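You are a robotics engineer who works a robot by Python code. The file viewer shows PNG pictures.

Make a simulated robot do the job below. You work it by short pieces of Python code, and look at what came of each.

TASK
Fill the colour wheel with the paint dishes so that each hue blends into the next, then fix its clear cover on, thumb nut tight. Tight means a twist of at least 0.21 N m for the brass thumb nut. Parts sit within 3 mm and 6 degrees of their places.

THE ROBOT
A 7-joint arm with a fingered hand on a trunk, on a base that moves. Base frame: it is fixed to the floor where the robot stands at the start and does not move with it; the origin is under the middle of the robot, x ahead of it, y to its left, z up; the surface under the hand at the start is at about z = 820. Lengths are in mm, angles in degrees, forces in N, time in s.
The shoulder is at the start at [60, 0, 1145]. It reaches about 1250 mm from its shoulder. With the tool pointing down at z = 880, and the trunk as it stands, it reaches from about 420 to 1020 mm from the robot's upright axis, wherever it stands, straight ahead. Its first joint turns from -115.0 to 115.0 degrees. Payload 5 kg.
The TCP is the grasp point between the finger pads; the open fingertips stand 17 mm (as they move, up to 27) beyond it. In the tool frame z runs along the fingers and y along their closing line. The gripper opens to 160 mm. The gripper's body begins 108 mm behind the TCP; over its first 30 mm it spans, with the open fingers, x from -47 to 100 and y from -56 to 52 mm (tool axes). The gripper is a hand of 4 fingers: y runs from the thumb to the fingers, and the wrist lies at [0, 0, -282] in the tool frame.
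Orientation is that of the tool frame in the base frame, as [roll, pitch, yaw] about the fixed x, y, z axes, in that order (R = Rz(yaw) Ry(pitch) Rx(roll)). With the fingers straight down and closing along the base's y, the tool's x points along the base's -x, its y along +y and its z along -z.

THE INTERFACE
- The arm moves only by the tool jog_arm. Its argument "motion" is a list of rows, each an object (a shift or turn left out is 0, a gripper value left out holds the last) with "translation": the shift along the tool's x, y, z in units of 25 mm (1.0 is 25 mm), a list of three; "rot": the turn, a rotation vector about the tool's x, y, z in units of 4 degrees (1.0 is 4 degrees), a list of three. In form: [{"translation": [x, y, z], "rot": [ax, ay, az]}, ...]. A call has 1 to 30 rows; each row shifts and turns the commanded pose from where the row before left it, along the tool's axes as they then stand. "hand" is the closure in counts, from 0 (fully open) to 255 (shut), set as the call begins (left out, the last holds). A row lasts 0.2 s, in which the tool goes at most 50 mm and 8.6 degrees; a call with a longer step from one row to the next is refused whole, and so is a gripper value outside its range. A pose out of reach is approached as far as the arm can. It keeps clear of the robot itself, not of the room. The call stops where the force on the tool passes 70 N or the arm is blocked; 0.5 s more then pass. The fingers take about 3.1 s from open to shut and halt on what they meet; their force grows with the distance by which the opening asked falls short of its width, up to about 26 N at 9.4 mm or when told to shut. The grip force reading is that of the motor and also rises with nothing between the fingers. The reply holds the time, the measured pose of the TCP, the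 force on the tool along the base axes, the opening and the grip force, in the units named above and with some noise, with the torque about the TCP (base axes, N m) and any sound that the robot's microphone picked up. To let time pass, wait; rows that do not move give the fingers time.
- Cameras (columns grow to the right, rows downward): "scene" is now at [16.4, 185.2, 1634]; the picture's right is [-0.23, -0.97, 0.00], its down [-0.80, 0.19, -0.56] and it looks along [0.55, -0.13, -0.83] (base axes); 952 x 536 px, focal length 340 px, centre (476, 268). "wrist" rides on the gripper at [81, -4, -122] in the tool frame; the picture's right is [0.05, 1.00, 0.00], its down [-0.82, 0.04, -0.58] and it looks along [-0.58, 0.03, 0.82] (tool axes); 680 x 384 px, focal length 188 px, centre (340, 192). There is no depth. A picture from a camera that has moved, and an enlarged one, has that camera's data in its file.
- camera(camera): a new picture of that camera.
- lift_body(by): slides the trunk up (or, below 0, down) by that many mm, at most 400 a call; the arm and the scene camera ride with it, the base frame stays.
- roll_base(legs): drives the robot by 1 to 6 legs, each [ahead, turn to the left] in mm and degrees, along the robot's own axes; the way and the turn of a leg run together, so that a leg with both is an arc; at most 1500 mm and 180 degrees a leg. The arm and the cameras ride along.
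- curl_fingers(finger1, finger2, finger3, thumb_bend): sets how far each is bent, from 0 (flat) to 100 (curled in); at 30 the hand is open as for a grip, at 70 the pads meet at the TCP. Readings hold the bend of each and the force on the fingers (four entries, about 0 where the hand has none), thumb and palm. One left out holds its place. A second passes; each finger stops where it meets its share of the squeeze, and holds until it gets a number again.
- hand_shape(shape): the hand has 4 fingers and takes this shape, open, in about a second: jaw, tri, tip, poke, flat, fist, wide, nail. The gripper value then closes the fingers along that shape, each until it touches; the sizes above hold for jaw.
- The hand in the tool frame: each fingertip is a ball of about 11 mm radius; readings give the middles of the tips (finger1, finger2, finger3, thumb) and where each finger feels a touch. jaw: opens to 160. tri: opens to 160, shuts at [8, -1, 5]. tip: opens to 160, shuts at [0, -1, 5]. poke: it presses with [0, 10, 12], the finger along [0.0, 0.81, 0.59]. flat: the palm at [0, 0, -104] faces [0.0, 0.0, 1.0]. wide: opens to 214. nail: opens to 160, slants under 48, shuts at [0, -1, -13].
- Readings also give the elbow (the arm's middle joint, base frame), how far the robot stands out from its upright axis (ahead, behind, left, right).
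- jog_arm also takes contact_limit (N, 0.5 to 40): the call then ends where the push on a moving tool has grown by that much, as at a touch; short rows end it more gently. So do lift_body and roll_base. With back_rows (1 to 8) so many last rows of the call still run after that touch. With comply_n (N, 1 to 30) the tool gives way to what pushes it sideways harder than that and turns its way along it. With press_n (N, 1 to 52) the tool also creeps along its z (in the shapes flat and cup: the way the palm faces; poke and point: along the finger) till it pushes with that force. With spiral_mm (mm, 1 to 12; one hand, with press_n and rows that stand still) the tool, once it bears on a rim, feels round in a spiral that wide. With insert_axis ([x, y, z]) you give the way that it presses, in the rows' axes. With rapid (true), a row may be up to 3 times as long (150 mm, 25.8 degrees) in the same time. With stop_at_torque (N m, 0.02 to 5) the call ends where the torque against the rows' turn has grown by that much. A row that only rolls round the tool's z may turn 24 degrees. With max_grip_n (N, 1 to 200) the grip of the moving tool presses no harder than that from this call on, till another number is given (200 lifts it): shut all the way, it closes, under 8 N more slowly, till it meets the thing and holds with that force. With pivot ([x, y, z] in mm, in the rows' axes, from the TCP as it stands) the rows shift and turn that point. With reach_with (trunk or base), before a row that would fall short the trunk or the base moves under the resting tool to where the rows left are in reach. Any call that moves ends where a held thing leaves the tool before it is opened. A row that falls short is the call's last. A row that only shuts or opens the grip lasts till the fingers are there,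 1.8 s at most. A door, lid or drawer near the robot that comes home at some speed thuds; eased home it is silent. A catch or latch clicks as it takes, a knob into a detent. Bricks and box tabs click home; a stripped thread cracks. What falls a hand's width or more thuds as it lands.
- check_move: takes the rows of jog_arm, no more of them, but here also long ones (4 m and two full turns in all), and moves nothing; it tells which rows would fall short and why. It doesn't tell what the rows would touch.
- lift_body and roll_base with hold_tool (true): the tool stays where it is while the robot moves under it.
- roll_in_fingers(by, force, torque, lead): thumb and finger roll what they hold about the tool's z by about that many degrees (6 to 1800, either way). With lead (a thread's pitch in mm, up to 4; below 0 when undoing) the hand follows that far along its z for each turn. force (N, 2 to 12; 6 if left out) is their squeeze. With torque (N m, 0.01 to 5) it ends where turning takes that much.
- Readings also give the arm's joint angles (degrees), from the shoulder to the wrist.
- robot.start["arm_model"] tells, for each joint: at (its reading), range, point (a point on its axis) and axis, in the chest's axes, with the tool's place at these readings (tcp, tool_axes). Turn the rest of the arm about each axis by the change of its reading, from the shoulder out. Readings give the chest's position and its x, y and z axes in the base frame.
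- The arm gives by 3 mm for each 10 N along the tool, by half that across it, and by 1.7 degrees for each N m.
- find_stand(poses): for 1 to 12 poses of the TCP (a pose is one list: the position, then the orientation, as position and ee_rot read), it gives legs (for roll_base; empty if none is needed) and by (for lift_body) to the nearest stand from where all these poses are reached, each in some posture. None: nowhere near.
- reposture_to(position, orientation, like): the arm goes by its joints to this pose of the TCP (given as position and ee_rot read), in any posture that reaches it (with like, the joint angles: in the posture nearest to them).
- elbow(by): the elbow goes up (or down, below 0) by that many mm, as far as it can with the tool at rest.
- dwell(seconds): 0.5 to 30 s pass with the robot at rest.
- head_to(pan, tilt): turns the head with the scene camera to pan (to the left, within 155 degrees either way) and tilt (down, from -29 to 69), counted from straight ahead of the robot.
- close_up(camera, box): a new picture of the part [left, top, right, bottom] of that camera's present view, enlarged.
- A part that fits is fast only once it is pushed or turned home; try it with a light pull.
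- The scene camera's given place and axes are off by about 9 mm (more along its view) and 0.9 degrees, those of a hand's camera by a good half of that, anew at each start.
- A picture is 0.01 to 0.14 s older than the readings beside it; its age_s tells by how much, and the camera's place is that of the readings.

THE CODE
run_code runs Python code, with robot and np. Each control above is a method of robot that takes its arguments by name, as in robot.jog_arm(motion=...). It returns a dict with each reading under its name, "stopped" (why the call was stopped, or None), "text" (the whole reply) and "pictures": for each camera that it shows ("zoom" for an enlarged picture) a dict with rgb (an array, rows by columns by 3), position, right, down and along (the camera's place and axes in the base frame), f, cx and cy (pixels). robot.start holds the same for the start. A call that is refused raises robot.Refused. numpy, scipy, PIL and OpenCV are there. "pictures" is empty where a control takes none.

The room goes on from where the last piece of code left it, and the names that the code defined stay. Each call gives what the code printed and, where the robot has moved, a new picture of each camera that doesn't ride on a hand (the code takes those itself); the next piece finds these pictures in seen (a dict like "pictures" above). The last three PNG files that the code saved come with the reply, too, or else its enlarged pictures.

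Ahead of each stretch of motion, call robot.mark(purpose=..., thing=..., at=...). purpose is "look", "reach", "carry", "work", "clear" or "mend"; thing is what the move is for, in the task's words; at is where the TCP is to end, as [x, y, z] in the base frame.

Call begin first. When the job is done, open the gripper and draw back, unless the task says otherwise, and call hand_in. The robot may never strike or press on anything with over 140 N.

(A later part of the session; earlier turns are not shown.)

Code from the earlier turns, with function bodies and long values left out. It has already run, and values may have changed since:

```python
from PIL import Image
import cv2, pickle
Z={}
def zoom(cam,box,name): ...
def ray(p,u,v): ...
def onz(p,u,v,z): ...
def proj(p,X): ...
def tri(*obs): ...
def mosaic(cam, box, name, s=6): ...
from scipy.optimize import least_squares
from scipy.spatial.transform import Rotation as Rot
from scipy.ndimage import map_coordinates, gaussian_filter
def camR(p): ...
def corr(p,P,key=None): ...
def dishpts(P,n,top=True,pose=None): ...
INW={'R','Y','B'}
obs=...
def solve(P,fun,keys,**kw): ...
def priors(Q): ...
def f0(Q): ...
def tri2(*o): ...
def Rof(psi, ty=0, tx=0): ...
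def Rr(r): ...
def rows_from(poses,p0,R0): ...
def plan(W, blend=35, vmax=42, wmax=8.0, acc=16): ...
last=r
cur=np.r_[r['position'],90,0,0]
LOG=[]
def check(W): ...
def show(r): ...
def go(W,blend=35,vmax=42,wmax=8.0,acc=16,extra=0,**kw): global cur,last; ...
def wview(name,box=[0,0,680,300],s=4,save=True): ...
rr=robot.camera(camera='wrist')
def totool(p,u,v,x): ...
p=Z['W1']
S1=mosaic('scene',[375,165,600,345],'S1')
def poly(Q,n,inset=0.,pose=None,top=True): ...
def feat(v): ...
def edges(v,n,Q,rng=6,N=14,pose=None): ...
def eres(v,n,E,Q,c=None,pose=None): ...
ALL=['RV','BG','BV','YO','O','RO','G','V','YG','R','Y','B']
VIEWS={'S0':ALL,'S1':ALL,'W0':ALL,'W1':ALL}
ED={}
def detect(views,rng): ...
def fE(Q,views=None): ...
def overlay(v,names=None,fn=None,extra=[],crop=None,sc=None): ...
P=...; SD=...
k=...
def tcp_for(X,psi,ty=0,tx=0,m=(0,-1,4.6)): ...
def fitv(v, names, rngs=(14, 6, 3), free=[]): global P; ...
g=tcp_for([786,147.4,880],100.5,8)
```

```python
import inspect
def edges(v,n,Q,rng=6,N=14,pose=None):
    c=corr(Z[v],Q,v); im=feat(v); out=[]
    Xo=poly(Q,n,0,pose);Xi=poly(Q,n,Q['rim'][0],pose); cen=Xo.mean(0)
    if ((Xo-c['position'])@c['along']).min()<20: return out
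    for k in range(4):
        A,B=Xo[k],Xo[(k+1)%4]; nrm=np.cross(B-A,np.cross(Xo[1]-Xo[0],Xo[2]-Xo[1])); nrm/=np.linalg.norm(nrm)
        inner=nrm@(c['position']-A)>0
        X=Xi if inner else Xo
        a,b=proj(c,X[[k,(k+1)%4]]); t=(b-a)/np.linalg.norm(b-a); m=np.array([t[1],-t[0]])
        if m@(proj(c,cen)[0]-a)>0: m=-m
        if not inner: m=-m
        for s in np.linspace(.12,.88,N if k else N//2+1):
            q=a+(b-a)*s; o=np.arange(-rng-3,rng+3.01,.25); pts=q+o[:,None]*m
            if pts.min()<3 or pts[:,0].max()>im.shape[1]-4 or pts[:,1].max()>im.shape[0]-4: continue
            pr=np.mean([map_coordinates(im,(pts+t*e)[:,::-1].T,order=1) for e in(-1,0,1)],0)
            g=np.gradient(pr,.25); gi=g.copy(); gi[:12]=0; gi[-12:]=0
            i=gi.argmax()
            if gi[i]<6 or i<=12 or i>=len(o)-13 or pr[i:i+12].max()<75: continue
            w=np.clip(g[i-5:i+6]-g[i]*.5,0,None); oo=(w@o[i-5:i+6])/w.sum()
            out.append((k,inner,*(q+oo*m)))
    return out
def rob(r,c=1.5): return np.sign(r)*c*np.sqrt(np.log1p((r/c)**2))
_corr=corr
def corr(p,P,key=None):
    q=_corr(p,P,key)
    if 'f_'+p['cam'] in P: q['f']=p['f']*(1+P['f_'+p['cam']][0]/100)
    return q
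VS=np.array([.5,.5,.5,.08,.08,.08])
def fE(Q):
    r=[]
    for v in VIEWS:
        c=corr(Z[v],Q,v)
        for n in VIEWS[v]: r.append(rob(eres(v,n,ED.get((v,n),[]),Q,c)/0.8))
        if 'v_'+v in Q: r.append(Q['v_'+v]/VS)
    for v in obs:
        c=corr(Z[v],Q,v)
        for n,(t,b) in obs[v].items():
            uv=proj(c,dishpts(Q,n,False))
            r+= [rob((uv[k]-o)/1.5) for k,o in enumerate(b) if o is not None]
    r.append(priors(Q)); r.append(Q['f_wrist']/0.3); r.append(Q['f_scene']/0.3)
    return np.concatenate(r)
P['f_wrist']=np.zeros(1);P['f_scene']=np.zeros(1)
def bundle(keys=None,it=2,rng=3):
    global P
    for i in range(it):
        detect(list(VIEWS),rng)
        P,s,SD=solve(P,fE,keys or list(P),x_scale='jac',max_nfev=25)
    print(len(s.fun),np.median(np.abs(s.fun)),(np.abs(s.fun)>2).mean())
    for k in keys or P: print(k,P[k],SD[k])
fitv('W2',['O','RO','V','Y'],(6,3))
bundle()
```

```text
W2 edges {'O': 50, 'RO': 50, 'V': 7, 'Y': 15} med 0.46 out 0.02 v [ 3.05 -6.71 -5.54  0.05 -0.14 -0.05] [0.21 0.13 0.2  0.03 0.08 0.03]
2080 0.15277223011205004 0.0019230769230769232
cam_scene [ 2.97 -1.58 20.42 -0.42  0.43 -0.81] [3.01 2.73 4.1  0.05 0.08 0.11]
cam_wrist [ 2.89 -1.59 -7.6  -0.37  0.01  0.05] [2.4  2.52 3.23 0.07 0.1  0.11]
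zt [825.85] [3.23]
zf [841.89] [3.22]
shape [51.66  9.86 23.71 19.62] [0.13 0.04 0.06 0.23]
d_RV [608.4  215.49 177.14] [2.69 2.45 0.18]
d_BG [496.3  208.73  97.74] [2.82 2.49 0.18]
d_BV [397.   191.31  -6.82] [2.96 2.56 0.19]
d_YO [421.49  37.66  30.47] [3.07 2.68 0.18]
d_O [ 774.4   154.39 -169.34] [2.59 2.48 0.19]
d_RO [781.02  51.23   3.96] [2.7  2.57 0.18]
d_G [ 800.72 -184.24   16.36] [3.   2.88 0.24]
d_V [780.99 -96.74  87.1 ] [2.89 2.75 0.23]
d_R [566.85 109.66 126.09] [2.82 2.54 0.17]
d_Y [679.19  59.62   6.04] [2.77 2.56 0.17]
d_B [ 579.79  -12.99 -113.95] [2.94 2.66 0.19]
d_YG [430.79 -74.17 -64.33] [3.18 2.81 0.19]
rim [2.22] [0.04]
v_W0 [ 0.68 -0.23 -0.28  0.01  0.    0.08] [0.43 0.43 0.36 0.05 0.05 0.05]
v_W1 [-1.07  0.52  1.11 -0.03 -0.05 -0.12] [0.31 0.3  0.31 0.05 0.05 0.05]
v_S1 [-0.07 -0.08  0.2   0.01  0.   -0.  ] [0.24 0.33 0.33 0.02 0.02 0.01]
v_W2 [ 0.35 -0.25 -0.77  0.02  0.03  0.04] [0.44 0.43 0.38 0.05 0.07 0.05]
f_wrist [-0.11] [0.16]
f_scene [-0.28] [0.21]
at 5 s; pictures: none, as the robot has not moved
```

```python
T2=wview('T2',[255,140,425,225],s=6,save=False)
def ballring(c,X,r=11,n=60):
    d=X-c['position'];D=np.linalg.norm(d);d/=D
    u=np.cross(d,[1,0.3,0.2]);u/=np.linalg.norm(u);w=np.cross(d,u);a=np.linspace(0,2*np.pi,n)
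    return X-d*r*r/D+r*np.sqrt(1-r*r/D/D)*(np.outer(np.cos(a),u)+np.outer(np.sin(a),w))
def tipov(v,Qs,fn='tips.png',k=1.5):
    p=Z[v]; im=cv2.resize(np.clip(255*(p['rgb']/255.)**.6,0,255).astype(np.uint8),None,fx=k,fy=k,interpolation=cv2.INTER_CUBIC)
    for Q,col in Qs:
        c=corr(p,Q)
        for i in (1,3):
            X=p['tcp']+p['R']@p['tips'][i]
            cv2.polylines(im,[(((proj(c,ballring(c,X))+.5)*k-.5)*16).astype(np.int32)],True,col,1,cv2.LINE_AA,4)
    Image.fromarray(im).save(fn)
Q0=dict(P);Q0['cam_wrist']=np.r_[0,0,0,P['cam_wrist'][3:]]
tipov('T2',[(P,(255,0,255)),(Q0,(0,255,0))])
```

```text
T2 (510, 1020, 3) 4 pose sd [0. 0. 0.] 0.0
took 4.6
at 5 s; pictures: tips.png
```

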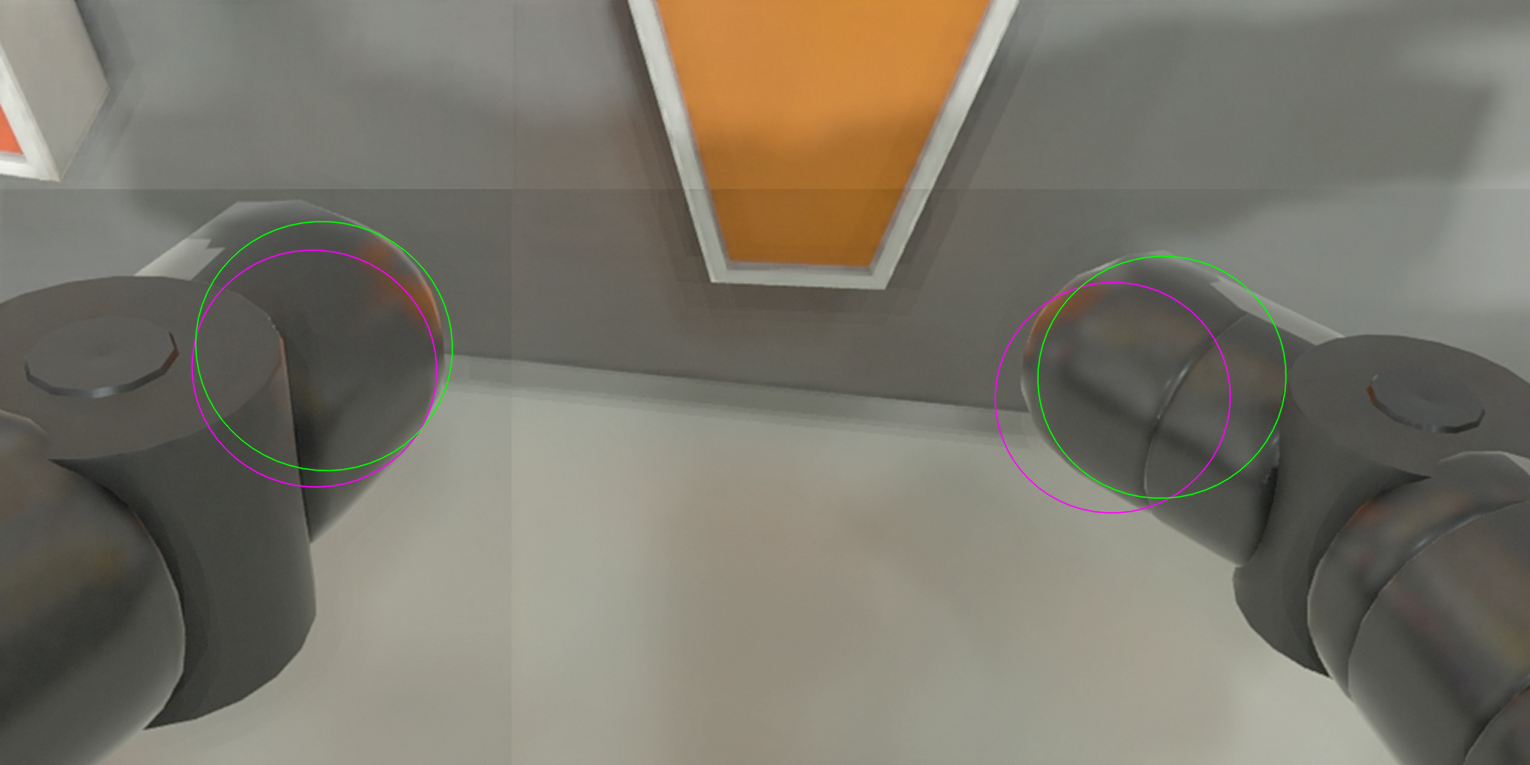

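```python
def priors(Q):
    return np.r_[Q['cam_scene']/np.array([6,6,12,.55,.55,.55]),(Q['cam_wrist']-[1.2,.6,-1.8,0,0,0])/np.array([.7,1,2,.33,.33,.33])]
bundle(it=1)
def m2r(v,X):
    # model point -> coordinates in which the robot's readings at view v are right
    e=P['v_'+v]; c0=corr(Z[v],P)['position']
    return Rot.from_rotvec(np.radians(e[3:])).inv().apply(np.array(X)-c0-e[:3])+c0
print(m2r('W2',poly(P,'O').mean(0)))
c=corr(Z['W2'],P,'W2');print('wall line',onz(c,0,527*1760/1500,P['zt'][0]),onz(c,1040*1760/1500,632*1760/1500,P['zt'][0]))
```

```text
2080 0.15141932136178718 0.002403846153846154
cam_scene [ 3.39 -4.63 26.65 -0.42  0.37 -0.9 ] [1.59 1.32 3.12 0.05 0.08 0.1 ]
cam_wrist [ 1.38  0.37 -3.44 -0.38  0.08 -0.04] [0.69 0.98 1.91 0.07 0.09 0.11]
zt [824.33] [1.71]
zf [840.35] [1.71]
shape [51.57  9.84 23.67 19.59] [0.11 0.03 0.06 0.23]
d_RV [612.77 214.74 177.26] [1.48 0.8  0.17]
d_BG [500.88 207.77  97.85] [1.56 0.82 0.17]
d_BV [401.8  190.18  -6.7 ] [1.65 0.9  0.18]
d_YO [426.56  36.87  30.58] [1.74 1.03 0.17]
d_O [ 778.61  154.08 -169.22] [1.48 0.93 0.18]
d_RO [785.43  51.11   4.07] [1.57 1.02 0.17]
d_G [ 805.59 -183.93   16.48] [1.86 1.36 0.23]
d_V [785.7  -96.6   87.21] [1.74 1.21 0.22]
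d_R [571.5  109.02 126.21] [1.57 0.88 0.16]
d_Y [683.76  59.29   6.15] [1.57 0.95 0.16]
d_B [ 584.67  -13.38 -113.83] [1.68 1.03 0.18]
d_YG [436.06 -74.74 -64.21] [1.84 1.18 0.18]
rim [2.22] [0.04]
v_W0 [ 0.8  -0.3  -0.2   0.01 -0.    0.08] [0.43 0.43 0.35 0.05 0.05 0.05]
v_W1 [-1.08  0.55  1.12 -0.03 -0.06 -0.12] [0.31 0.3  0.31 0.05 0.05 0.05]
v_S1 [-0.06 -0.08  0.2   0.01  0.   -0.  ] [0.24 0.33 0.33 0.02 0.02 0.01]
v_W2 [ 0.23 -0.21 -0.9   0.03  0.04  0.04] [0.44 0.43 0.37 0.05 0.07 0.05]
f_wrist [-0.08] [0.16]
f_scene [-0.33] [0.21]
[778.5  154.16 844.87]
wall line [ 869.72 -142.97  824.33] [832.85 194.11 824.33]
at 5 s; pictures: none, as the robot has not moved
```

```python
ZERO={'translation':[0,0,0]}
def grip(hand,n=1,**kw):
    global last
    last=robot.jog_arm(motion=[ZERO]*n,hand=hand,**kw); LOG.append(last); show(last); return last
th=P['d_O'][2]+360; u=np.array([np.cos(np.radians(th)),np.sin(np.radians(th)),0])
X=m2r('W2',poly(P,'O').mean(0))+0.8*u-[0,0,5.0]
g=tcp_for(X,th-90,8,m=(0.2,-1.2,5))
robot.mark(purpose='reach',thing='orange paint dish',at=g[:3].tolist())
go([g+[0,0,22,0,0,0],g],blend=15,acc=8,contact_limit=6)
if not last['stopped']:
    grip(255,max_grip_n=8)
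wview('G_O',[250,110,430,230],s=5)
```

```text
rows 5 err [-0.9   0.21  0.35] [-0.21  0.06  0.2 ]
t 7.3 stop None pos [776.1, 155.3, 845.2] rot [-179.8, 7.9, -169.0] F [-0.2, -0.9, -0.4] T [-0.03, 0.01, 0.02] w 52.6 grip 0.0
  tips [0.0, 36.3, 6.1] [0.6, -38.8, 4.2] ff [0.1, 0.0, 0.0, 0.1, 0.1, 0.1] q [-0.4, 46.1, 16.5, 98.4, -24.0, 30.9, -69.6] chest 1144.5
  > joints allow a turn about the tool's z of: [310.0, -130.0]
t 9.0 stop None pos [776.1, 155.0, 845.3] rot [-179.8, 7.9, -169.0] F [0.2, -0.1, 0.1] T [-0.02, 0.01, 0.02] w 32.9 grip 8.3
  tips [0.2, 26.0, 6.5] [0.0, -28.9, 4.4] ff [0.0, 6.2, 0.0, 0.0, 6.3, 0.0] q [-0.4, 46.0, 16.5, 98.4, -24.1, 30.8, -69.6] chest 1144.5
  > mean force: [0.13, 0.09, 0.18]
  > touch: [-, [1.6, 17.6, 5.7], -, [3.5, -18.9, 4.0]]
  > joints allow a turn about the tool's z of: [310.0, -130.0]
G_O (600, 900, 3) 4 pose sd [0. 0. 0.] 0.0
took 5.2
at 9 s; pictures: scene, G_O.png
```

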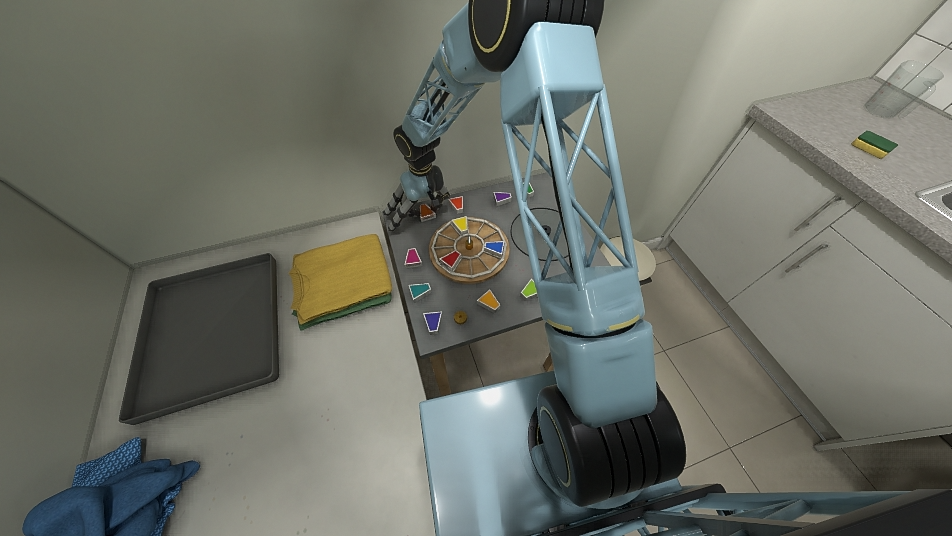

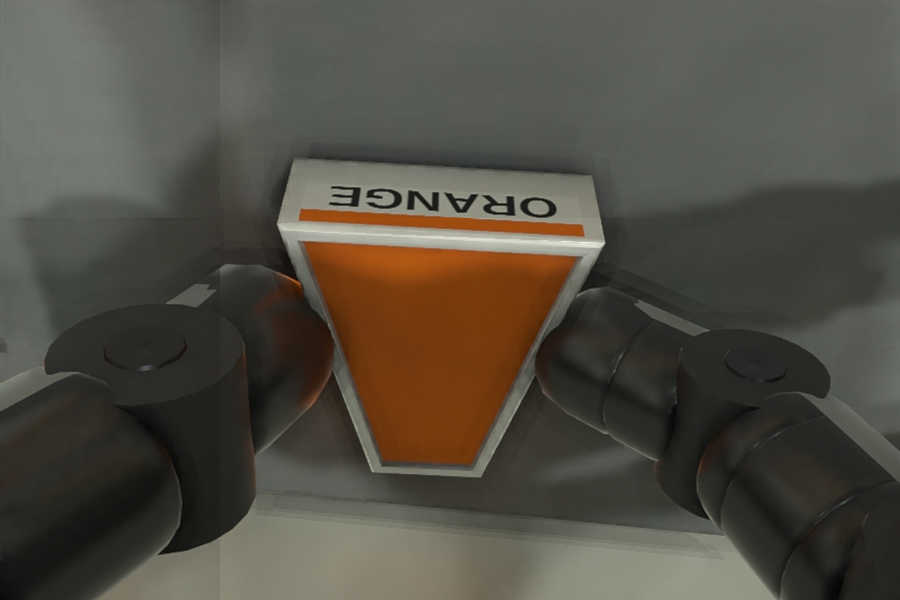

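```python
def wheel():
    D=np.array([P['d_'+n] for n in 'YRB']); C=D[:,:2].mean(0); r_=np.linalg.norm(D[:,:2]-C,axis=1).mean()
    return C,r_,np.mean(D[:,2]-[0,120,-120])
SL={'Y':0,'YO':1,'O':2,'RO':3,'R':4,'RV':5,'V':6,'BV':7,'B':8,'BG':9,'G':10,'YG':11}
def slot(n):
    C,r_,t=wheel(); t=t+30*SL[n]
    return np.r_[C+r_*np.array([np.cos(np.radians(t)),np.sin(np.radians(t))]),P['zf'][0]+P['shape'][3],t,0,0]
def T6(d):
    T=np.eye(4);T[:3,:3]=Rot.from_euler('ZYX',d[3:],degrees=True).as_matrix();T[:3,3]=d[:3];return T
def d6(T): return np.r_[T[:3,3],Rot.from_matrix(T[:3,:3]).as_euler('ZYX',degrees=True)]
def Ttool(v):
    T=np.eye(4);T[:3,:3]=Z[v]['R'];T[:3,3]=Z[v]['tcp'];return T
def fit6(v,n,d0,rngs=(14,6,3),sd=(5,5,5,5,3,3)):
    # free pose of a dish in the frame of view v's own readings
    Q=dict(P);Q.pop('v_'+v,None); d=np.array(d0,float); c=corr(Z[v],Q)
    for rng in rngs:
        E=edges(v,n,Q,rng,N=24,pose=d)
        s=least_squares(lambda x:np.r_[rob(eres(v,n,E,Q,c,x)/.8),(x-d0)/np.array(sd)],d); d=s.x
    e=eres(v,n,E,Q,c,d)
    print('fit6',n,d,'n',np.bincount([q[0] for q in E],minlength=4),'med',np.median(np.abs(e)).round(2),'out',(np.abs(e)>2).mean().round(2),'sd',np.sqrt(np.diag(np.linalg.inv(s.jac.T@s.jac))))
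    return d
print(wheel())
d=fit6('G_O','O',np.r_[m2r('W2',poly(P,'O').mean(0)),P['d_O'][2],0,0])
HELD=np.linalg.inv(Ttool('G_O'))@T6(d); print('in tool',HELD[:3,3])
def ang(R,ref):
    # (psi,ty,tx) of a rotation near ref
    s=least_squares(lambda a:Rot.from_matrix(Rof(*a).T@R).as_rotvec(),np.array(ref,float)); return s.x
def tool_for(dt,psi_ref,keep=None):
    T=T6(dt)@np.linalg.inv(HELD); a=ang(T[:3,:3],[psi_ref,0,0])
    if keep is not None:
        a[1:]=keep; R=Rof(*a); return np.r_[dt[:3]-R@HELD[:3,3],a]
    return np.r_[T[:3,3],a]
t=tool_for(slot('O'),-24); print(t)
```

```text
(array([613.31,  51.64]), np.float64(70.96936337457193), np.float64(6.175462980658314))
fit6 O [ 778.    154.08  844.48 -169.46   -0.29    0.08] n [13 17 24 14] med 0.22 out 0.04 sd [0.16 0.05 0.19 0.13 0.13 0.33]
in tool [-1.56 -1.26  1.05]
[643.81 117.62 860.75 -23.37   8.19   0.12]
at 9 s; pictures: none, as the robot has not moved
```

```python
def spheres(w):
    h=w/2; S=[]
    def chain(nm,L):
        for a,b in zip(L[:-1],L[1:]):
            for t in (0,.33,.66): S.append((nm,np.array(a)*(1-t)+np.array(b)*t))
        S.append((nm,np.array(L[-1],float)))
    chain('f2',[(0,h+10,6,11),(0,h+22,-15,11.5),(0,h*.6+40,-54,13)])
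    chain('th',[(0,-h-12,4,11.5),(0,-h-19,-20,12.5),(0,-h*.7-46,-58,15)])
    for x in(-30,30): chain('spare',[(x,123,-13,11.5),(x,107,-35,12),(x,80,-65,13)])
    S.append(('cam',np.array([81,-4,-122,22.])))
    for x in(-22,22):
        for y in(-29,25): S.append(('body',np.array([x,y,-135,28.])))
    S.append(('wrist',np.array([0,0,-282,68.])))
    return [s[0] for s in S],np.array([s[1] for s in S])
WHERE={n:n for n in ALL}   # name -> key of its present pose
OTHER={'nut':(404,120,17,12),'knob':(624,-185,16,18)}
def prism(X,Pg,ztop):
    a=Pg[:,:2];b=np.roll(a,-1,0);t=b-a;L=np.linalg.norm(t,axis=1);t=t/L[:,None]
    d=X[:,None,:2]-a; s=np.clip((d*t).sum(2),0,L); dd=np.linalg.norm(d-s[...,None]*t,axis=2).min(1)
    ins=((t[:,0]*d[...,1]-t[:,1]*d[...,0])>0).all(1); dd=np.where(ins,0,dd); dz=X[:,2]-ztop
    return np.where(ins,dz,np.hypot(dd,np.maximum(dz,0)))
def cyl(X,c,r,ztop):
    dd=np.linalg.norm(X[:,:2]-c,axis=1)-r; dz=X[:,2]-ztop
    return np.where(dd<0,dz,np.hypot(dd,np.maximum(dz,0)))
def clear(W,w,skip=(),held=False,blend=35,lim=8,start=None):
    T=plan([cur if start is None else start]+[np.array(x,float) for x in W],blend,10,2,10); nm,S=spheres(w); zt=P['zt'][0];C=wheel()[0]
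    if held:
        L,a,b,h=P['shape']; cs=np.array([[-L/2,a,-h],[-L/2,-a,-h],[L/2,-b,-h],[L/2,b,-h],[0,17,-h],[0,-17,-h],[L/2,0,-h],[0,0,-h]])@HELD[:3,:3].T+HELD[:3,3]
        S=np.r_[S,np.c_[cs,np.zeros(len(cs))]]; nm=nm+['dish']*len(cs)
    best={}
    for i,x in enumerate(T):
        X=S[:,:3]@Rof(*x[3:]).T+x[:3]
        O={'wall':(854-0.109*X[:,1]-X[:,0])*.994,'cloth':prism(X,np.array([[485,272],[705,290],[690,560],[450,520]]),zt+53),
           'wheel':np.minimum(cyl(X,C,105,zt+21),cyl(X,C,116,zt+16)),'stud':np.minimum(cyl(X,C,4.5,zt+67),cyl(X,C,11,zt+38))}
        for n,k in WHERE.items():
            if n not in skip: Pg=poly(P,k); O[n]=prism(X,Pg,Pg[0,2])
        for n,o in OTHER.items():
            if n not in skip: O[n]=cyl(X,np.array(o[:2]),o[2],zt+o[3])
        for o,d in O.items():
            d=d-S[:,3]
            for j in np.where(d<lim)[0]:
                if (nm[j],o) not in best or d[j]<best[nm[j],o][0]: best[nm[j],o]=(round(float(d[j]),1),round(i/max(1,len(T)-1),2))
    print('clear',best); return best
h=t+[0,0,14,0,0,0]
W=[np.r_[cur[:2],890,cur[3:]],[700,138,905,72,8,0],np.r_[t[:2],900,t[3:]],h]
b=clear(W,33,skip=['O'],held=True)
```

```text
clear {}
at 9 s; pictures: none, as the robot has not moved
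```

```python
robot.mark(purpose='carry',thing='orange paint dish',at=t[:3].tolist())
go(W,wmax=8.3)
wview('P_O',[150,20,520,250],s=4,save=False)
d=fit6('P_O','O',d6(Ttool('P_O')@HELD)); HELD=np.linalg.inv(Ttool('P_O'))@T6(d); print('in tool',HELD[:3,3])
fitv('P_O',['Y','R','B','RV','BG'],(20,8,3)); 
def heldpoly(v,top=True):
    e=P['v_'+v]; c0=corr(Z[v],P)['position']; X=poly(P,'O',0,d6(Ttool(v)@HELD),top)
    return Rot.from_rotvec(np.radians(e[3:])).apply(X-c0)+c0+e[:3]
overlay('P_O',extra=[heldpoly('P_O'),poly(P,'O',0,slot('O'),False)])
```

```text
rows 19 err [-0.21 -0.12 -1.35] [-0.04 -0.33  0.12]
t 13.3 stop None pos [643.6, 117.5, 873.4] rot [179.8, 8.1, 66.7] F [-0.3, -0.1, -0.5] T [-0.01, 0.0, -0.01] w 32.0 grip 8.0
  tips [0.2, 26.0, 6.5] [0.0, -28.9, 4.4] ff [0.0, 6.7, 0.0, 0.1, 6.6, 0.0] q [-27.8, 38.2, -16.9, 110.6, 6.3, 37.5, 32.2] chest 1144.5
  > touch: [-, [1.5, 18.1, 6.2], -, [2.7, -19.2, 3.8]]
  > joints allow a turn about the tool's z of: [190.0, -260.0]
P_O (920, 1480, 3) 9 pose sd [0. 0. 0.] 0.0
took 9.1
fit6 O [642.39 116.1  869.13  66.6   -0.21  -0.57] n [13 16 17  9] med 0.15 out 0.02 sd [0.12 0.38 0.47 0.32 0.29 0.59]
in tool [-1.15 -0.57  4.48]
P_O edges {'Y': 21, 'R': 12, 'B': 7, 'RV': 35, 'BG': 10} med 0.51 out 0.05 v [-2.04 -2.83  1.71  0.03 -0.14  0.06] [0.19 0.19 0.22 0.07 0.08 0.03]
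at 13 s; pictures: scene, ov.png
```

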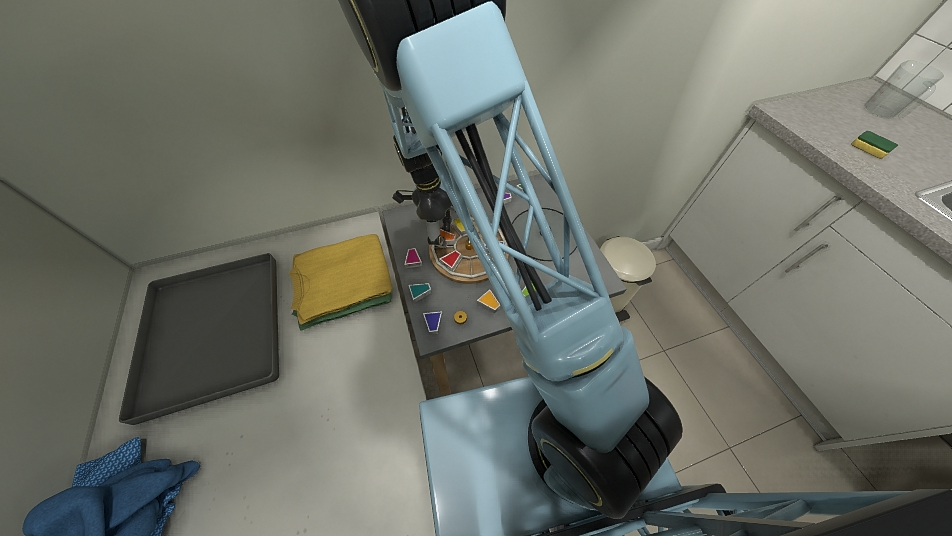

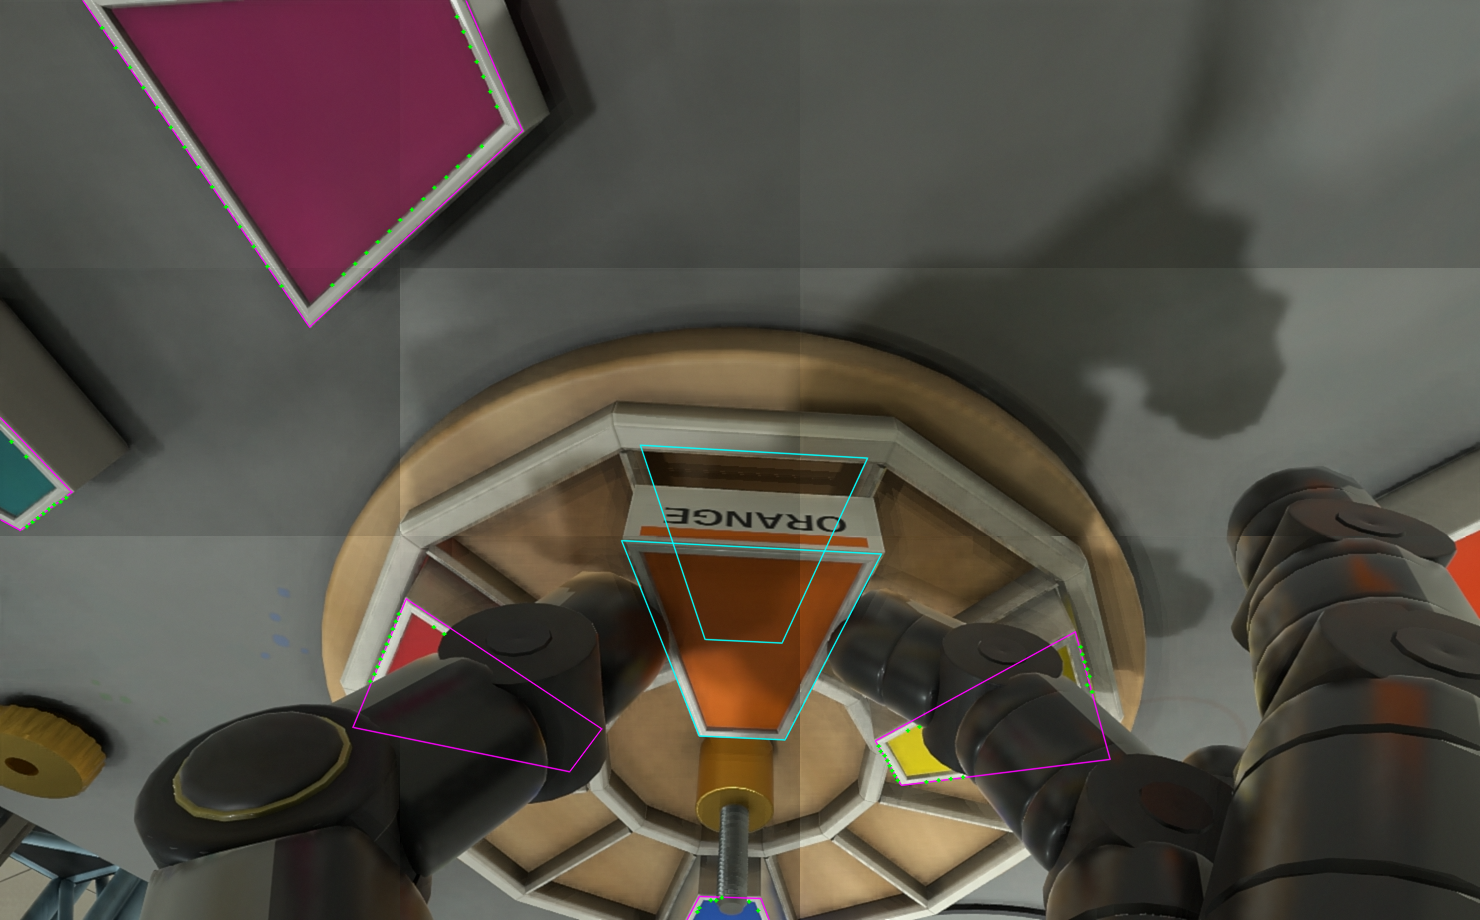

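```python
for v in ['W1','W2','G_O','P_O']:
    p=Z[v]; print(v,p['R'].T@(p['position']-p['tcp']),np.round(p['R'].T@np.array(p['along']),4).tolist(),np.round(p['R'].T@np.array(p['right']),4).tolist())
p=Z['W0'];R0=Rof(90);print(R0.T@(p['position']-np.array(robot.start['position'])),np.round(R0.T@p['along'],4).tolist(),np.round(R0.T@p['right'],4).tolist())
p=Z['P_O'];print(p['position'],robot.camera(camera='wrist')['pictures']['wrist']['position'])
print(robot.check_move(motion=[ZERO]))
```

```text
W1 [  80.7    -4.36 -122.61] [-0.5758, 0.0308, 0.8171] [0.0531, 0.9986, -0.0002]
W2 [  81.34   -4.09 -124.21] [-0.5767, 0.0303, 0.8165] [0.0525, 0.9986, 0.0001]
G_O [  81.15   -4.3  -124.72] [-0.5777, 0.0293, 0.8157] [0.0521, 0.9987, 0.0011]
P_O [  81.64   -3.16 -122.44] [-0.5769, 0.0262, 0.8165] [0.0479, 0.9988, 0.0018]
[  81.5   -4.7 -122.4] [-0.5757, 0.0284, 0.8171] [0.0498, 0.9988, 0.0003]
[679.1 209.  983.1] [679.1 209.  983.1]
{'stopped': None, 'text': 'every row is in reach\nfingertips at the last pose, as now bent (base frame): [[745.0, 105.0, 866.0], [667.0, 106.0, 869.0], [731.0, 47.0, 880.0], [617.0, 128.0, 871.0]]', 'every row is in reach': '', 'fingertips at the last pose, as now bent (base frame)': [[745.0, 105.0, 866.0], [667.0, 106.0, 869.0], [731.0, 47.0, 880.0], [617.0, 128.0, 871.0]], 'pictures': {}}
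at 13 s; pictures: scene
```

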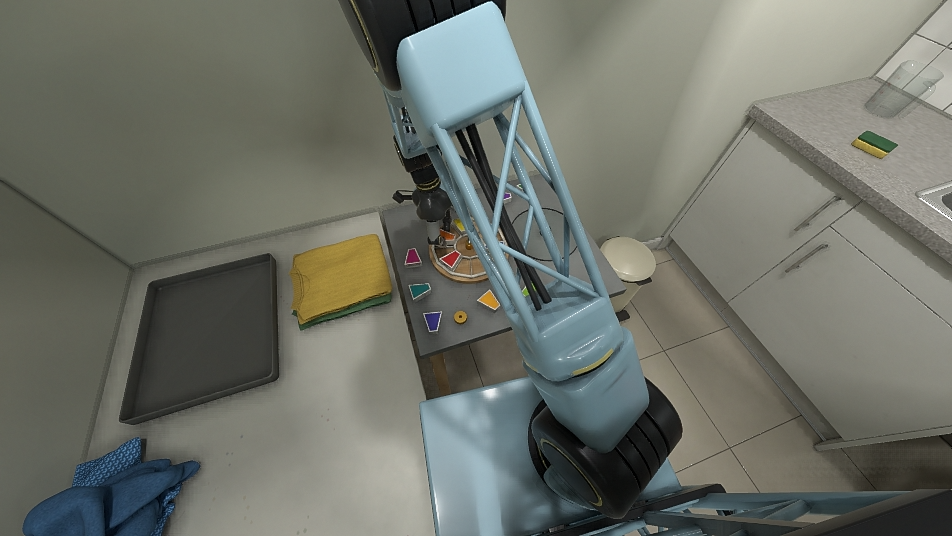

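```python
HN=np.eye(4); HN[:3,:3]=Rof(90).T@camR(Z['W0']); HN[:3,3]=[81.3,-4.4,-122.4]
def Tcam(p):
    T=np.eye(4);T[:3,:3]=camR(p);T[:3,3]=p['position'];return T
def fixview(v):
    p=Z[v]
    if 'given' in p: return
    p['given']=Tcam(p); Tt=np.eye(4);Tt[:3,:3]=p['R'];Tt[:3,3]=p['tcp']; p['read']=Tt.copy(); B=Tt@HN
    T=np.eye(4); T[:3,:3]=Rot.from_matrix([B[:3,:3],p['given'][:3,:3]]).mean().as_matrix(); T[:3,3]=(B[:3,3]+p['given'][:3,3])/2
    p.update(position=T[:3,3],right=T[:3,0],down=T[:3,1],along=T[:3,2]); Tt=T@np.linalg.inv(HN); p['R']=Tt[:3,:3];p['tcp']=Tt[:3,3]
Z['W0'].update(R=Rof(90),tcp=np.array(robot.start['position']))
for v in ['W0','W1','W2','G_O','P_O']: fixview(v)
def Ttrue(v):
    # tool pose in the model frame
    Q=dict(P);Q.pop('v_'+v,None)
    return Tcam(corr(Z[v],P,v))@np.linalg.inv(Tcam(corr(Z[v],Q)))@Ttool(v)
for v in ['W1','W2','P_O']: fitv(v,VIEWS[v],(10,4))
VS=np.array([.6,.6,.6,.1,.1,.1])
bundle(it=2)
for v in ['W0','W1','W2','P_O']:
    T=Ttrue(v);G=Z[v]['given']@np.linalg.inv(HN)
    print(v,'true-read',T[:3,3]-Z[v]['read'][:3,3],'true-given',T[:3,3]-G[:3,3])
```

```text
W1 edges {'RV': 50, 'O': 13, 'RO': 50, 'G': 50, 'V': 50, 'R': 34, 'Y': 50, 'B': 32} med 0.22 out 0.01 v [-0.85  0.55  1.27 -0.01 -0.07 -0.02] [0.13 0.1  0.13 0.02 0.02 0.01]
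W2 edges {'O': 50, 'RO': 50, 'V': 7, 'Y': 15} med 0.22 out 0.0 v [ 0.07 -0.11 -0.01  0.03  0.01  0.12] [0.19 0.12 0.18 0.03 0.08 0.03]
P_O edges {'Y': 21, 'R': 12, 'B': 7, 'RV': 35, 'BG': 10} med 0.52 out 0.05 v [-1.41 -2.93  1.72  0.02 -0.1  -0.  ] [0.19 0.19 0.22 0.07 0.08 0.03]
2170 0.15258798200056795 0.0013824884792626728
cam_scene [ 2.15 -3.21 27.47 -0.36  0.37 -0.82] [1.47 1.1  2.54 0.04 0.08 0.11]
cam_wrist [ 2.05  0.64 -1.99 -0.44  0.07  0.01] [0.37 0.88 1.08 0.06 0.1  0.11]
zt [822.26] [1.49]
zf [838.34] [1.48]
shape [51.66  9.85 23.7  19.56] [0.11 0.03 0.06 0.23]
d_RV [614.32 215.71 177.2 ] [0.41 0.4  0.15]
d_BG [502.28 208.86  97.76] [0.48 0.47 0.17]
d_BV [403.07 191.41  -6.78] [0.6  0.62 0.18]
d_YO [427.61  38.04  30.5 ] [0.67 0.71 0.17]
d_O [ 780.31  154.8  -169.31] [0.54 0.55 0.18]
d_RO [786.94  51.79   4.  ] [0.64 0.63 0.17]
d_G [ 806.72 -183.3    16.38] [1.06 1.02 0.23]
d_V [786.96 -95.96  87.12] [0.88 0.85 0.22]
d_R [572.78 110.03 126.17] [0.47 0.47 0.16]
d_Y [685.11  60.13   6.  ] [0.54 0.53 0.15]
d_B [ 585.76  -12.41 -113.89] [0.64 0.64 0.18]
d_YG [436.97 -73.58 -64.27] [0.82 0.87 0.19]
rim [2.25] [0.04]
v_W0 [ 0.45 -0.04 -0.47 -0.   -0.01  0.05] [0.5  0.5  0.4  0.06 0.06 0.05]
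v_W1 [-0.97  0.65  0.77 -0.02 -0.08 -0.06] [0.36 0.35 0.34 0.05 0.06 0.05]
v_S1 [-0.08 -0.1   0.23  0.01  0.   -0.  ] [0.26 0.37 0.36 0.02 0.02 0.01]
v_W2 [ 0.3  -0.28 -0.9   0.01  0.03  0.07] [0.51 0.49 0.37 0.06 0.08 0.06]
f_wrist [0.17] [0.12]
f_scene [-0.2] [0.21]
v_P_O [ 0.17 -0.29  0.64  0.01 -0.03 -0.04] [0.57 0.56 0.37 0.07 0.07 0.05]
W0 true-read [ 0.36 -0.13 -0.45] true-given [ 0.56  0.17 -0.45]
W1 true-read [-0.52  0.72  1.01] true-given [-1.08  0.3   0.76]
W2 true-read [0.09 0.11 0.01] true-given [ 0.36 -0.41 -1.89]
P_O true-read [ 0.61 -0.32  0.66] true-given [-0.31 -0.15  0.55]
at 13 s; pictures: none, as the robot has not moved
```

```python
def sync(v):
    global cur
    T=Ttrue(v); new=np.r_[T[:3,3],ang(T[:3,:3],cur[3:])]; print('sync',new,'diff',new-cur); cur=new
def go(W,blend=35,vmax=42,wmax=8.3,acc=16,extra=0,**kw):
    global cur,last
    T=plan([cur]+[np.array(w,float) for w in W],blend,vmax,wmax,acc)
    rows=rows_from([(w[:3],Rof(*w[3:])) for w in T],cur[:3],Rof(*cur[3:]))+[ZERO]*extra
    assert len(rows)<=30,len(rows)
    last=robot.jog_arm(motion=rows,**kw); cur=np.array(W[-1],float); LOG.append(last)
    e=np.degrees(Rot.from_matrix(Rr(last)@Rof(*cur[3:]).T).as_rotvec())
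    print('rows',len(rows),'err',np.array(last['position'])-cur[:3],e); show(last)
    if last['stopped']: cur=np.r_[last['position'],ang(Rr(last),cur[3:])]
    return last
_wview=wview
def wview(name,box=[0,0,680,300],s=4,save=True):
    p=_wview(name,box,s,save); fixview(name); return p
def inhand(v,n,rngs=(8,3)):
    global HELD
    d=fit6(v,n,d6(Ttool(v)@HELD),rngs); HELD=np.linalg.inv(Ttool(v))@T6(d); print('in tool',HELD[:3,3]); return d
inhand('G_O','O',(14,6,3)); inhand('P_O','O'); sync('P_O')
t=tool_for(slot('O'),-24,keep=[8,0]); print(t,t-cur)
```

```text
fit6 O [ 779.44  154.97  842.03 -169.56   -0.3     0.01] n [13 17 24 14] med 0.22 out 0.04 sd [0.16 0.05 0.19 0.13 0.13 0.33]
in tool [-2.57 -0.76  4.95]
fit6 O [641.94 114.36 867.87  66.6   -0.17  -0.61] n [13 16 17  9] med 0.16 out 0.02 sd [0.12 0.39 0.47 0.32 0.29 0.6 ]
in tool [-2.82 -0.76  6.04]
sync [644.21 117.18 874.06 -23.4    8.11  -0.19] diff [ 0.4  -0.44 -0.7  -0.03 -0.08 -0.31]
[645.49 120.53 863.49 -23.77   8.     0.  ] [  1.28   3.36 -10.57  -0.37  -0.11   0.19]
at 13 s; pictures: none, as the robot has not moved
```

```python
t=t-[0,0.4,0.3,0,0,0]
go([t+[0,0,6,0,0,0],t],blend=3,acc=2.2,contact_limit=4,extra=2)
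wview('Q_O',[150,20,520,250],s=4,save=False)
inhand('Q_O','O'); fitv('Q_O',['Y','R','B','RV','BG'],(10,3))
print('dish',d6(Ttrue('Q_O')@HELD),'slot',slot('O'))
overlay('Q_O',extra=[heldpoly('Q_O')],crop=[400,280,1100,800],sc=2)
```

```text
rows 7 err [-0.89  1.17  1.31] [-0.19  0.3   0.04]
t 14.8 stop None pos [644.6, 121.3, 864.5] rot [-179.8, 8.3, 66.3] F [-0.3, 2.4, 0.8] T [0.0, -0.01, 0.04] w 31.7 grip 8.3
  tips [0.8, 25.0, 7.1] [0.0, -28.9, 4.4] ff [0.1, 6.1, 0.0, 0.1, 6.5, 0.1] q [-27.5, 39.3, -16.5, 109.9, 6.8, 37.4, 32.3] chest 1144.5
  > mean force: [0.36, 2.66, 1.15]
  > touch: [-, [1.9, 17.1, 5.9], -, [3.1, -18.9, 3.4]]
  > joints allow a turn about the tool's z of: [190.0, -260.0]
Q_O (920, 1480, 3) 9 pose sd [0. 0. 0.] 0.0
took 9.3
fit6 O [640.71 112.76 854.78  66.24   2.35   0.13] n [13 14  0 10] med 0.13 out 0.03 sd [0.73 1.53 1.14 0.42 1.05 1.  ]
in tool [-7.29 -1.16 10.81]
Q_O edges {'Y': 16, 'R': 7, 'RV': 50, 'BG': 8} med 0.43 out 0.01 v [ 0.5  -0.67 -0.36 -0.01  0.19 -0.02] [0.32 0.27 0.29 0.11 0.15 0.03]
dish [640.78 112.08 854.57  66.23   2.44   0.3 ] slot [643.33 117.52 857.9   66.09   0.     0.  ]
at 15 s; pictures: scene, ov.png
```

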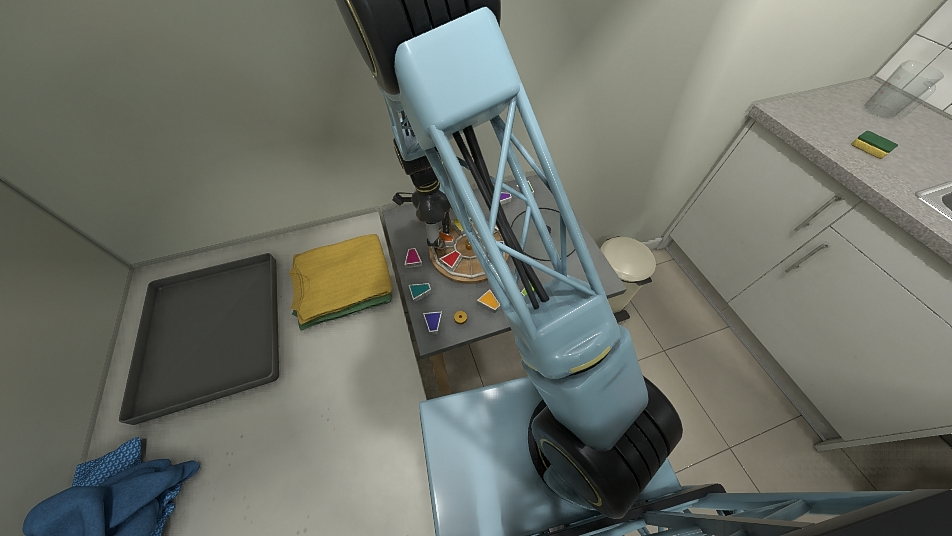

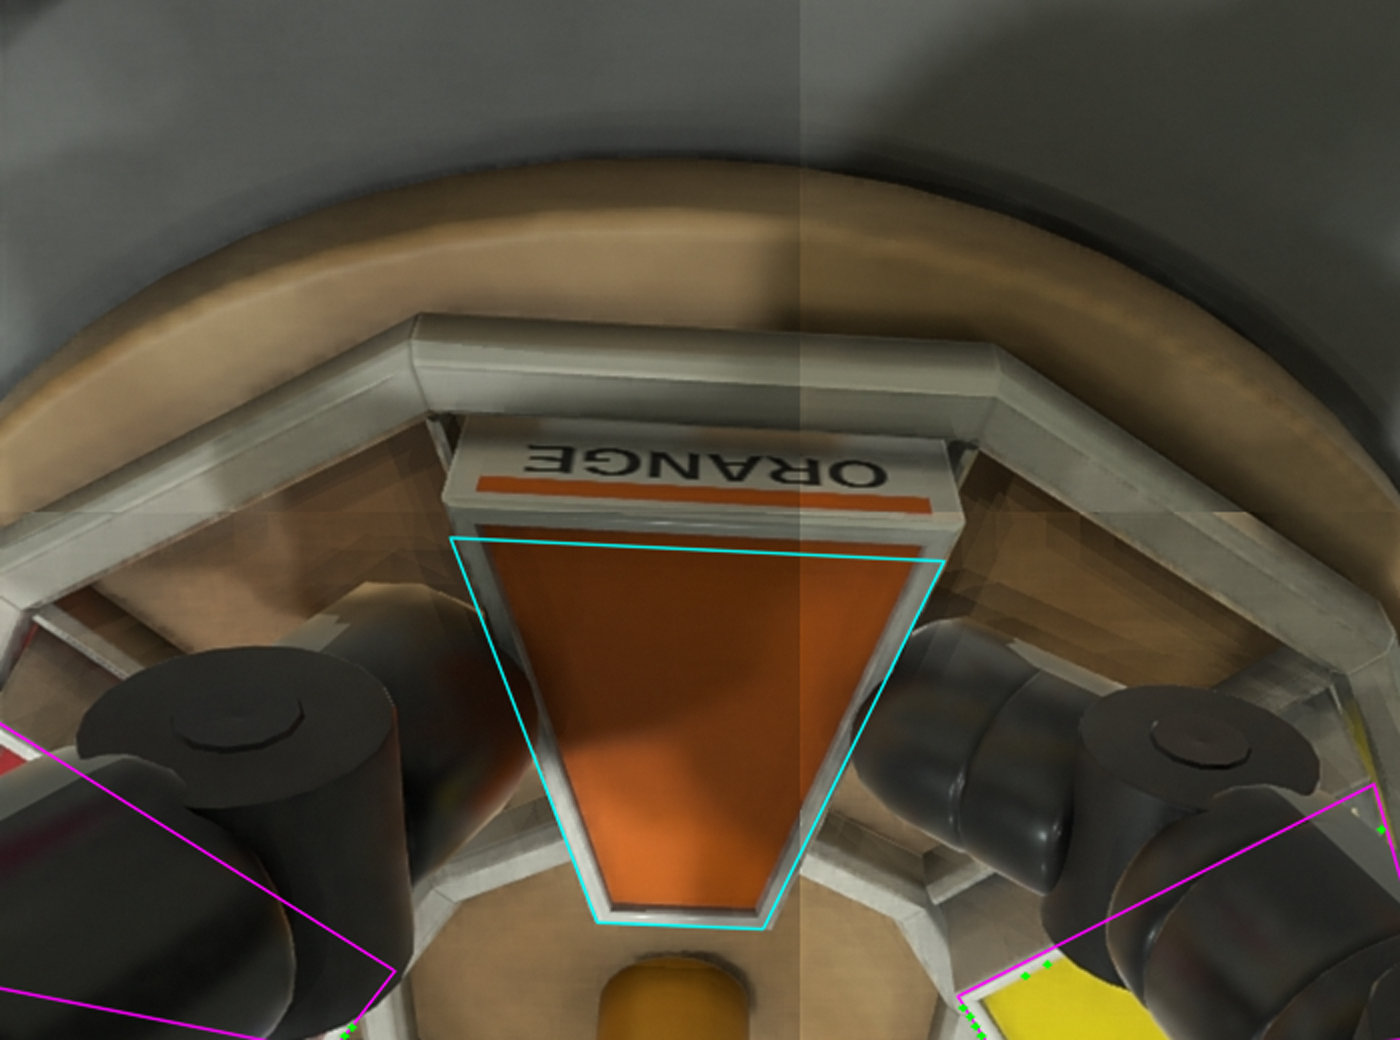

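```python
def feat(v):
    p=Z[v]
    if 'mn' not in p: p['mn']=gaussian_filter(p['rgb'].min(2).astype(float),0.8)
    return p['mn']
def pnp(v,n,uv,d0):
    Q=dict(P);Q.pop('v_'+v,None);c=corr(Z[v],Q)
    s=least_squares(lambda x:(proj(c,poly(Q,n,0,x))-np.array(uv)).ravel(),d0); print('pnp',s.x,s.fun); return s.x
d=pnp('Q_O','O',[(786,745),(698.5,741),(621.5,529.5),(882.5,541)],slot('O'))
d=fit6('Q_O','O',d,(3,3)); HELD=np.linalg.inv(Ttool('Q_O'))@T6(d); print(HELD[:3,3])
print('dish',d6(Ttrue('Q_O')@HELD),'slot',slot('O')); sync('Q_O')
C=wheel()[0]
print('bottom corners r,z',[(round(np.linalg.norm(x[:2]-C),1),round(x[2],1)) for x in heldpoly('Q_O',False)])
print('nominal',[(round(np.linalg.norm(x[:2]-C),1),round(x[2],1)) for x in poly(P,'O',0,slot('O'),False)])
overlay('Q_O',extra=[heldpoly('Q_O')],crop=[400,280,1100,800],sc=2)
Image.fromarray(Z['W1']['rgb'][0:600,400:1100]).resize((1400,1200),Image.BICUBIC).save('w1crop.png')
```

```text
pnp [ 644.03  118.99  860.14   66.3     4.91 -179.66] [ 0.15 -0.39 -0.05  0.38 -0.02 -0.19 -0.06  0.2 ]
fit6 O [ 643.54  118.8   859.76   66.69    4.7  -180.63] n [13  9 23 15] med 0.13 out 0.05 sd [0.13 0.4  0.5  0.36 0.36 0.69]
[-1.4  -1.02  4.92]
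dish [643.63 118.13 859.55  66.69   4.79 179.54] slot [643.33 117.52 857.9   66.09   0.     0.  ]
sync [645.43 119.63 864.2  -23.68   8.37   0.38] diff [-0.05 -0.5   1.02  0.09  0.37  0.38]
bottom corners r,z [(np.float64(48.7), np.float64(881.3)), (np.float64(48.5), np.float64(881.1)), (np.float64(101.7), np.float64(876.7)), (np.float64(102.0), np.float64(877.1))]
nominal [(np.float64(46.3), np.float64(838.3)), (np.float64(46.3), np.float64(838.3)), (np.float64(99.7), np.float64(838.3)), (np.float64(99.7), np.float64(838.3))]
at 15 s; pictures: ov.png, w1crop.png
```

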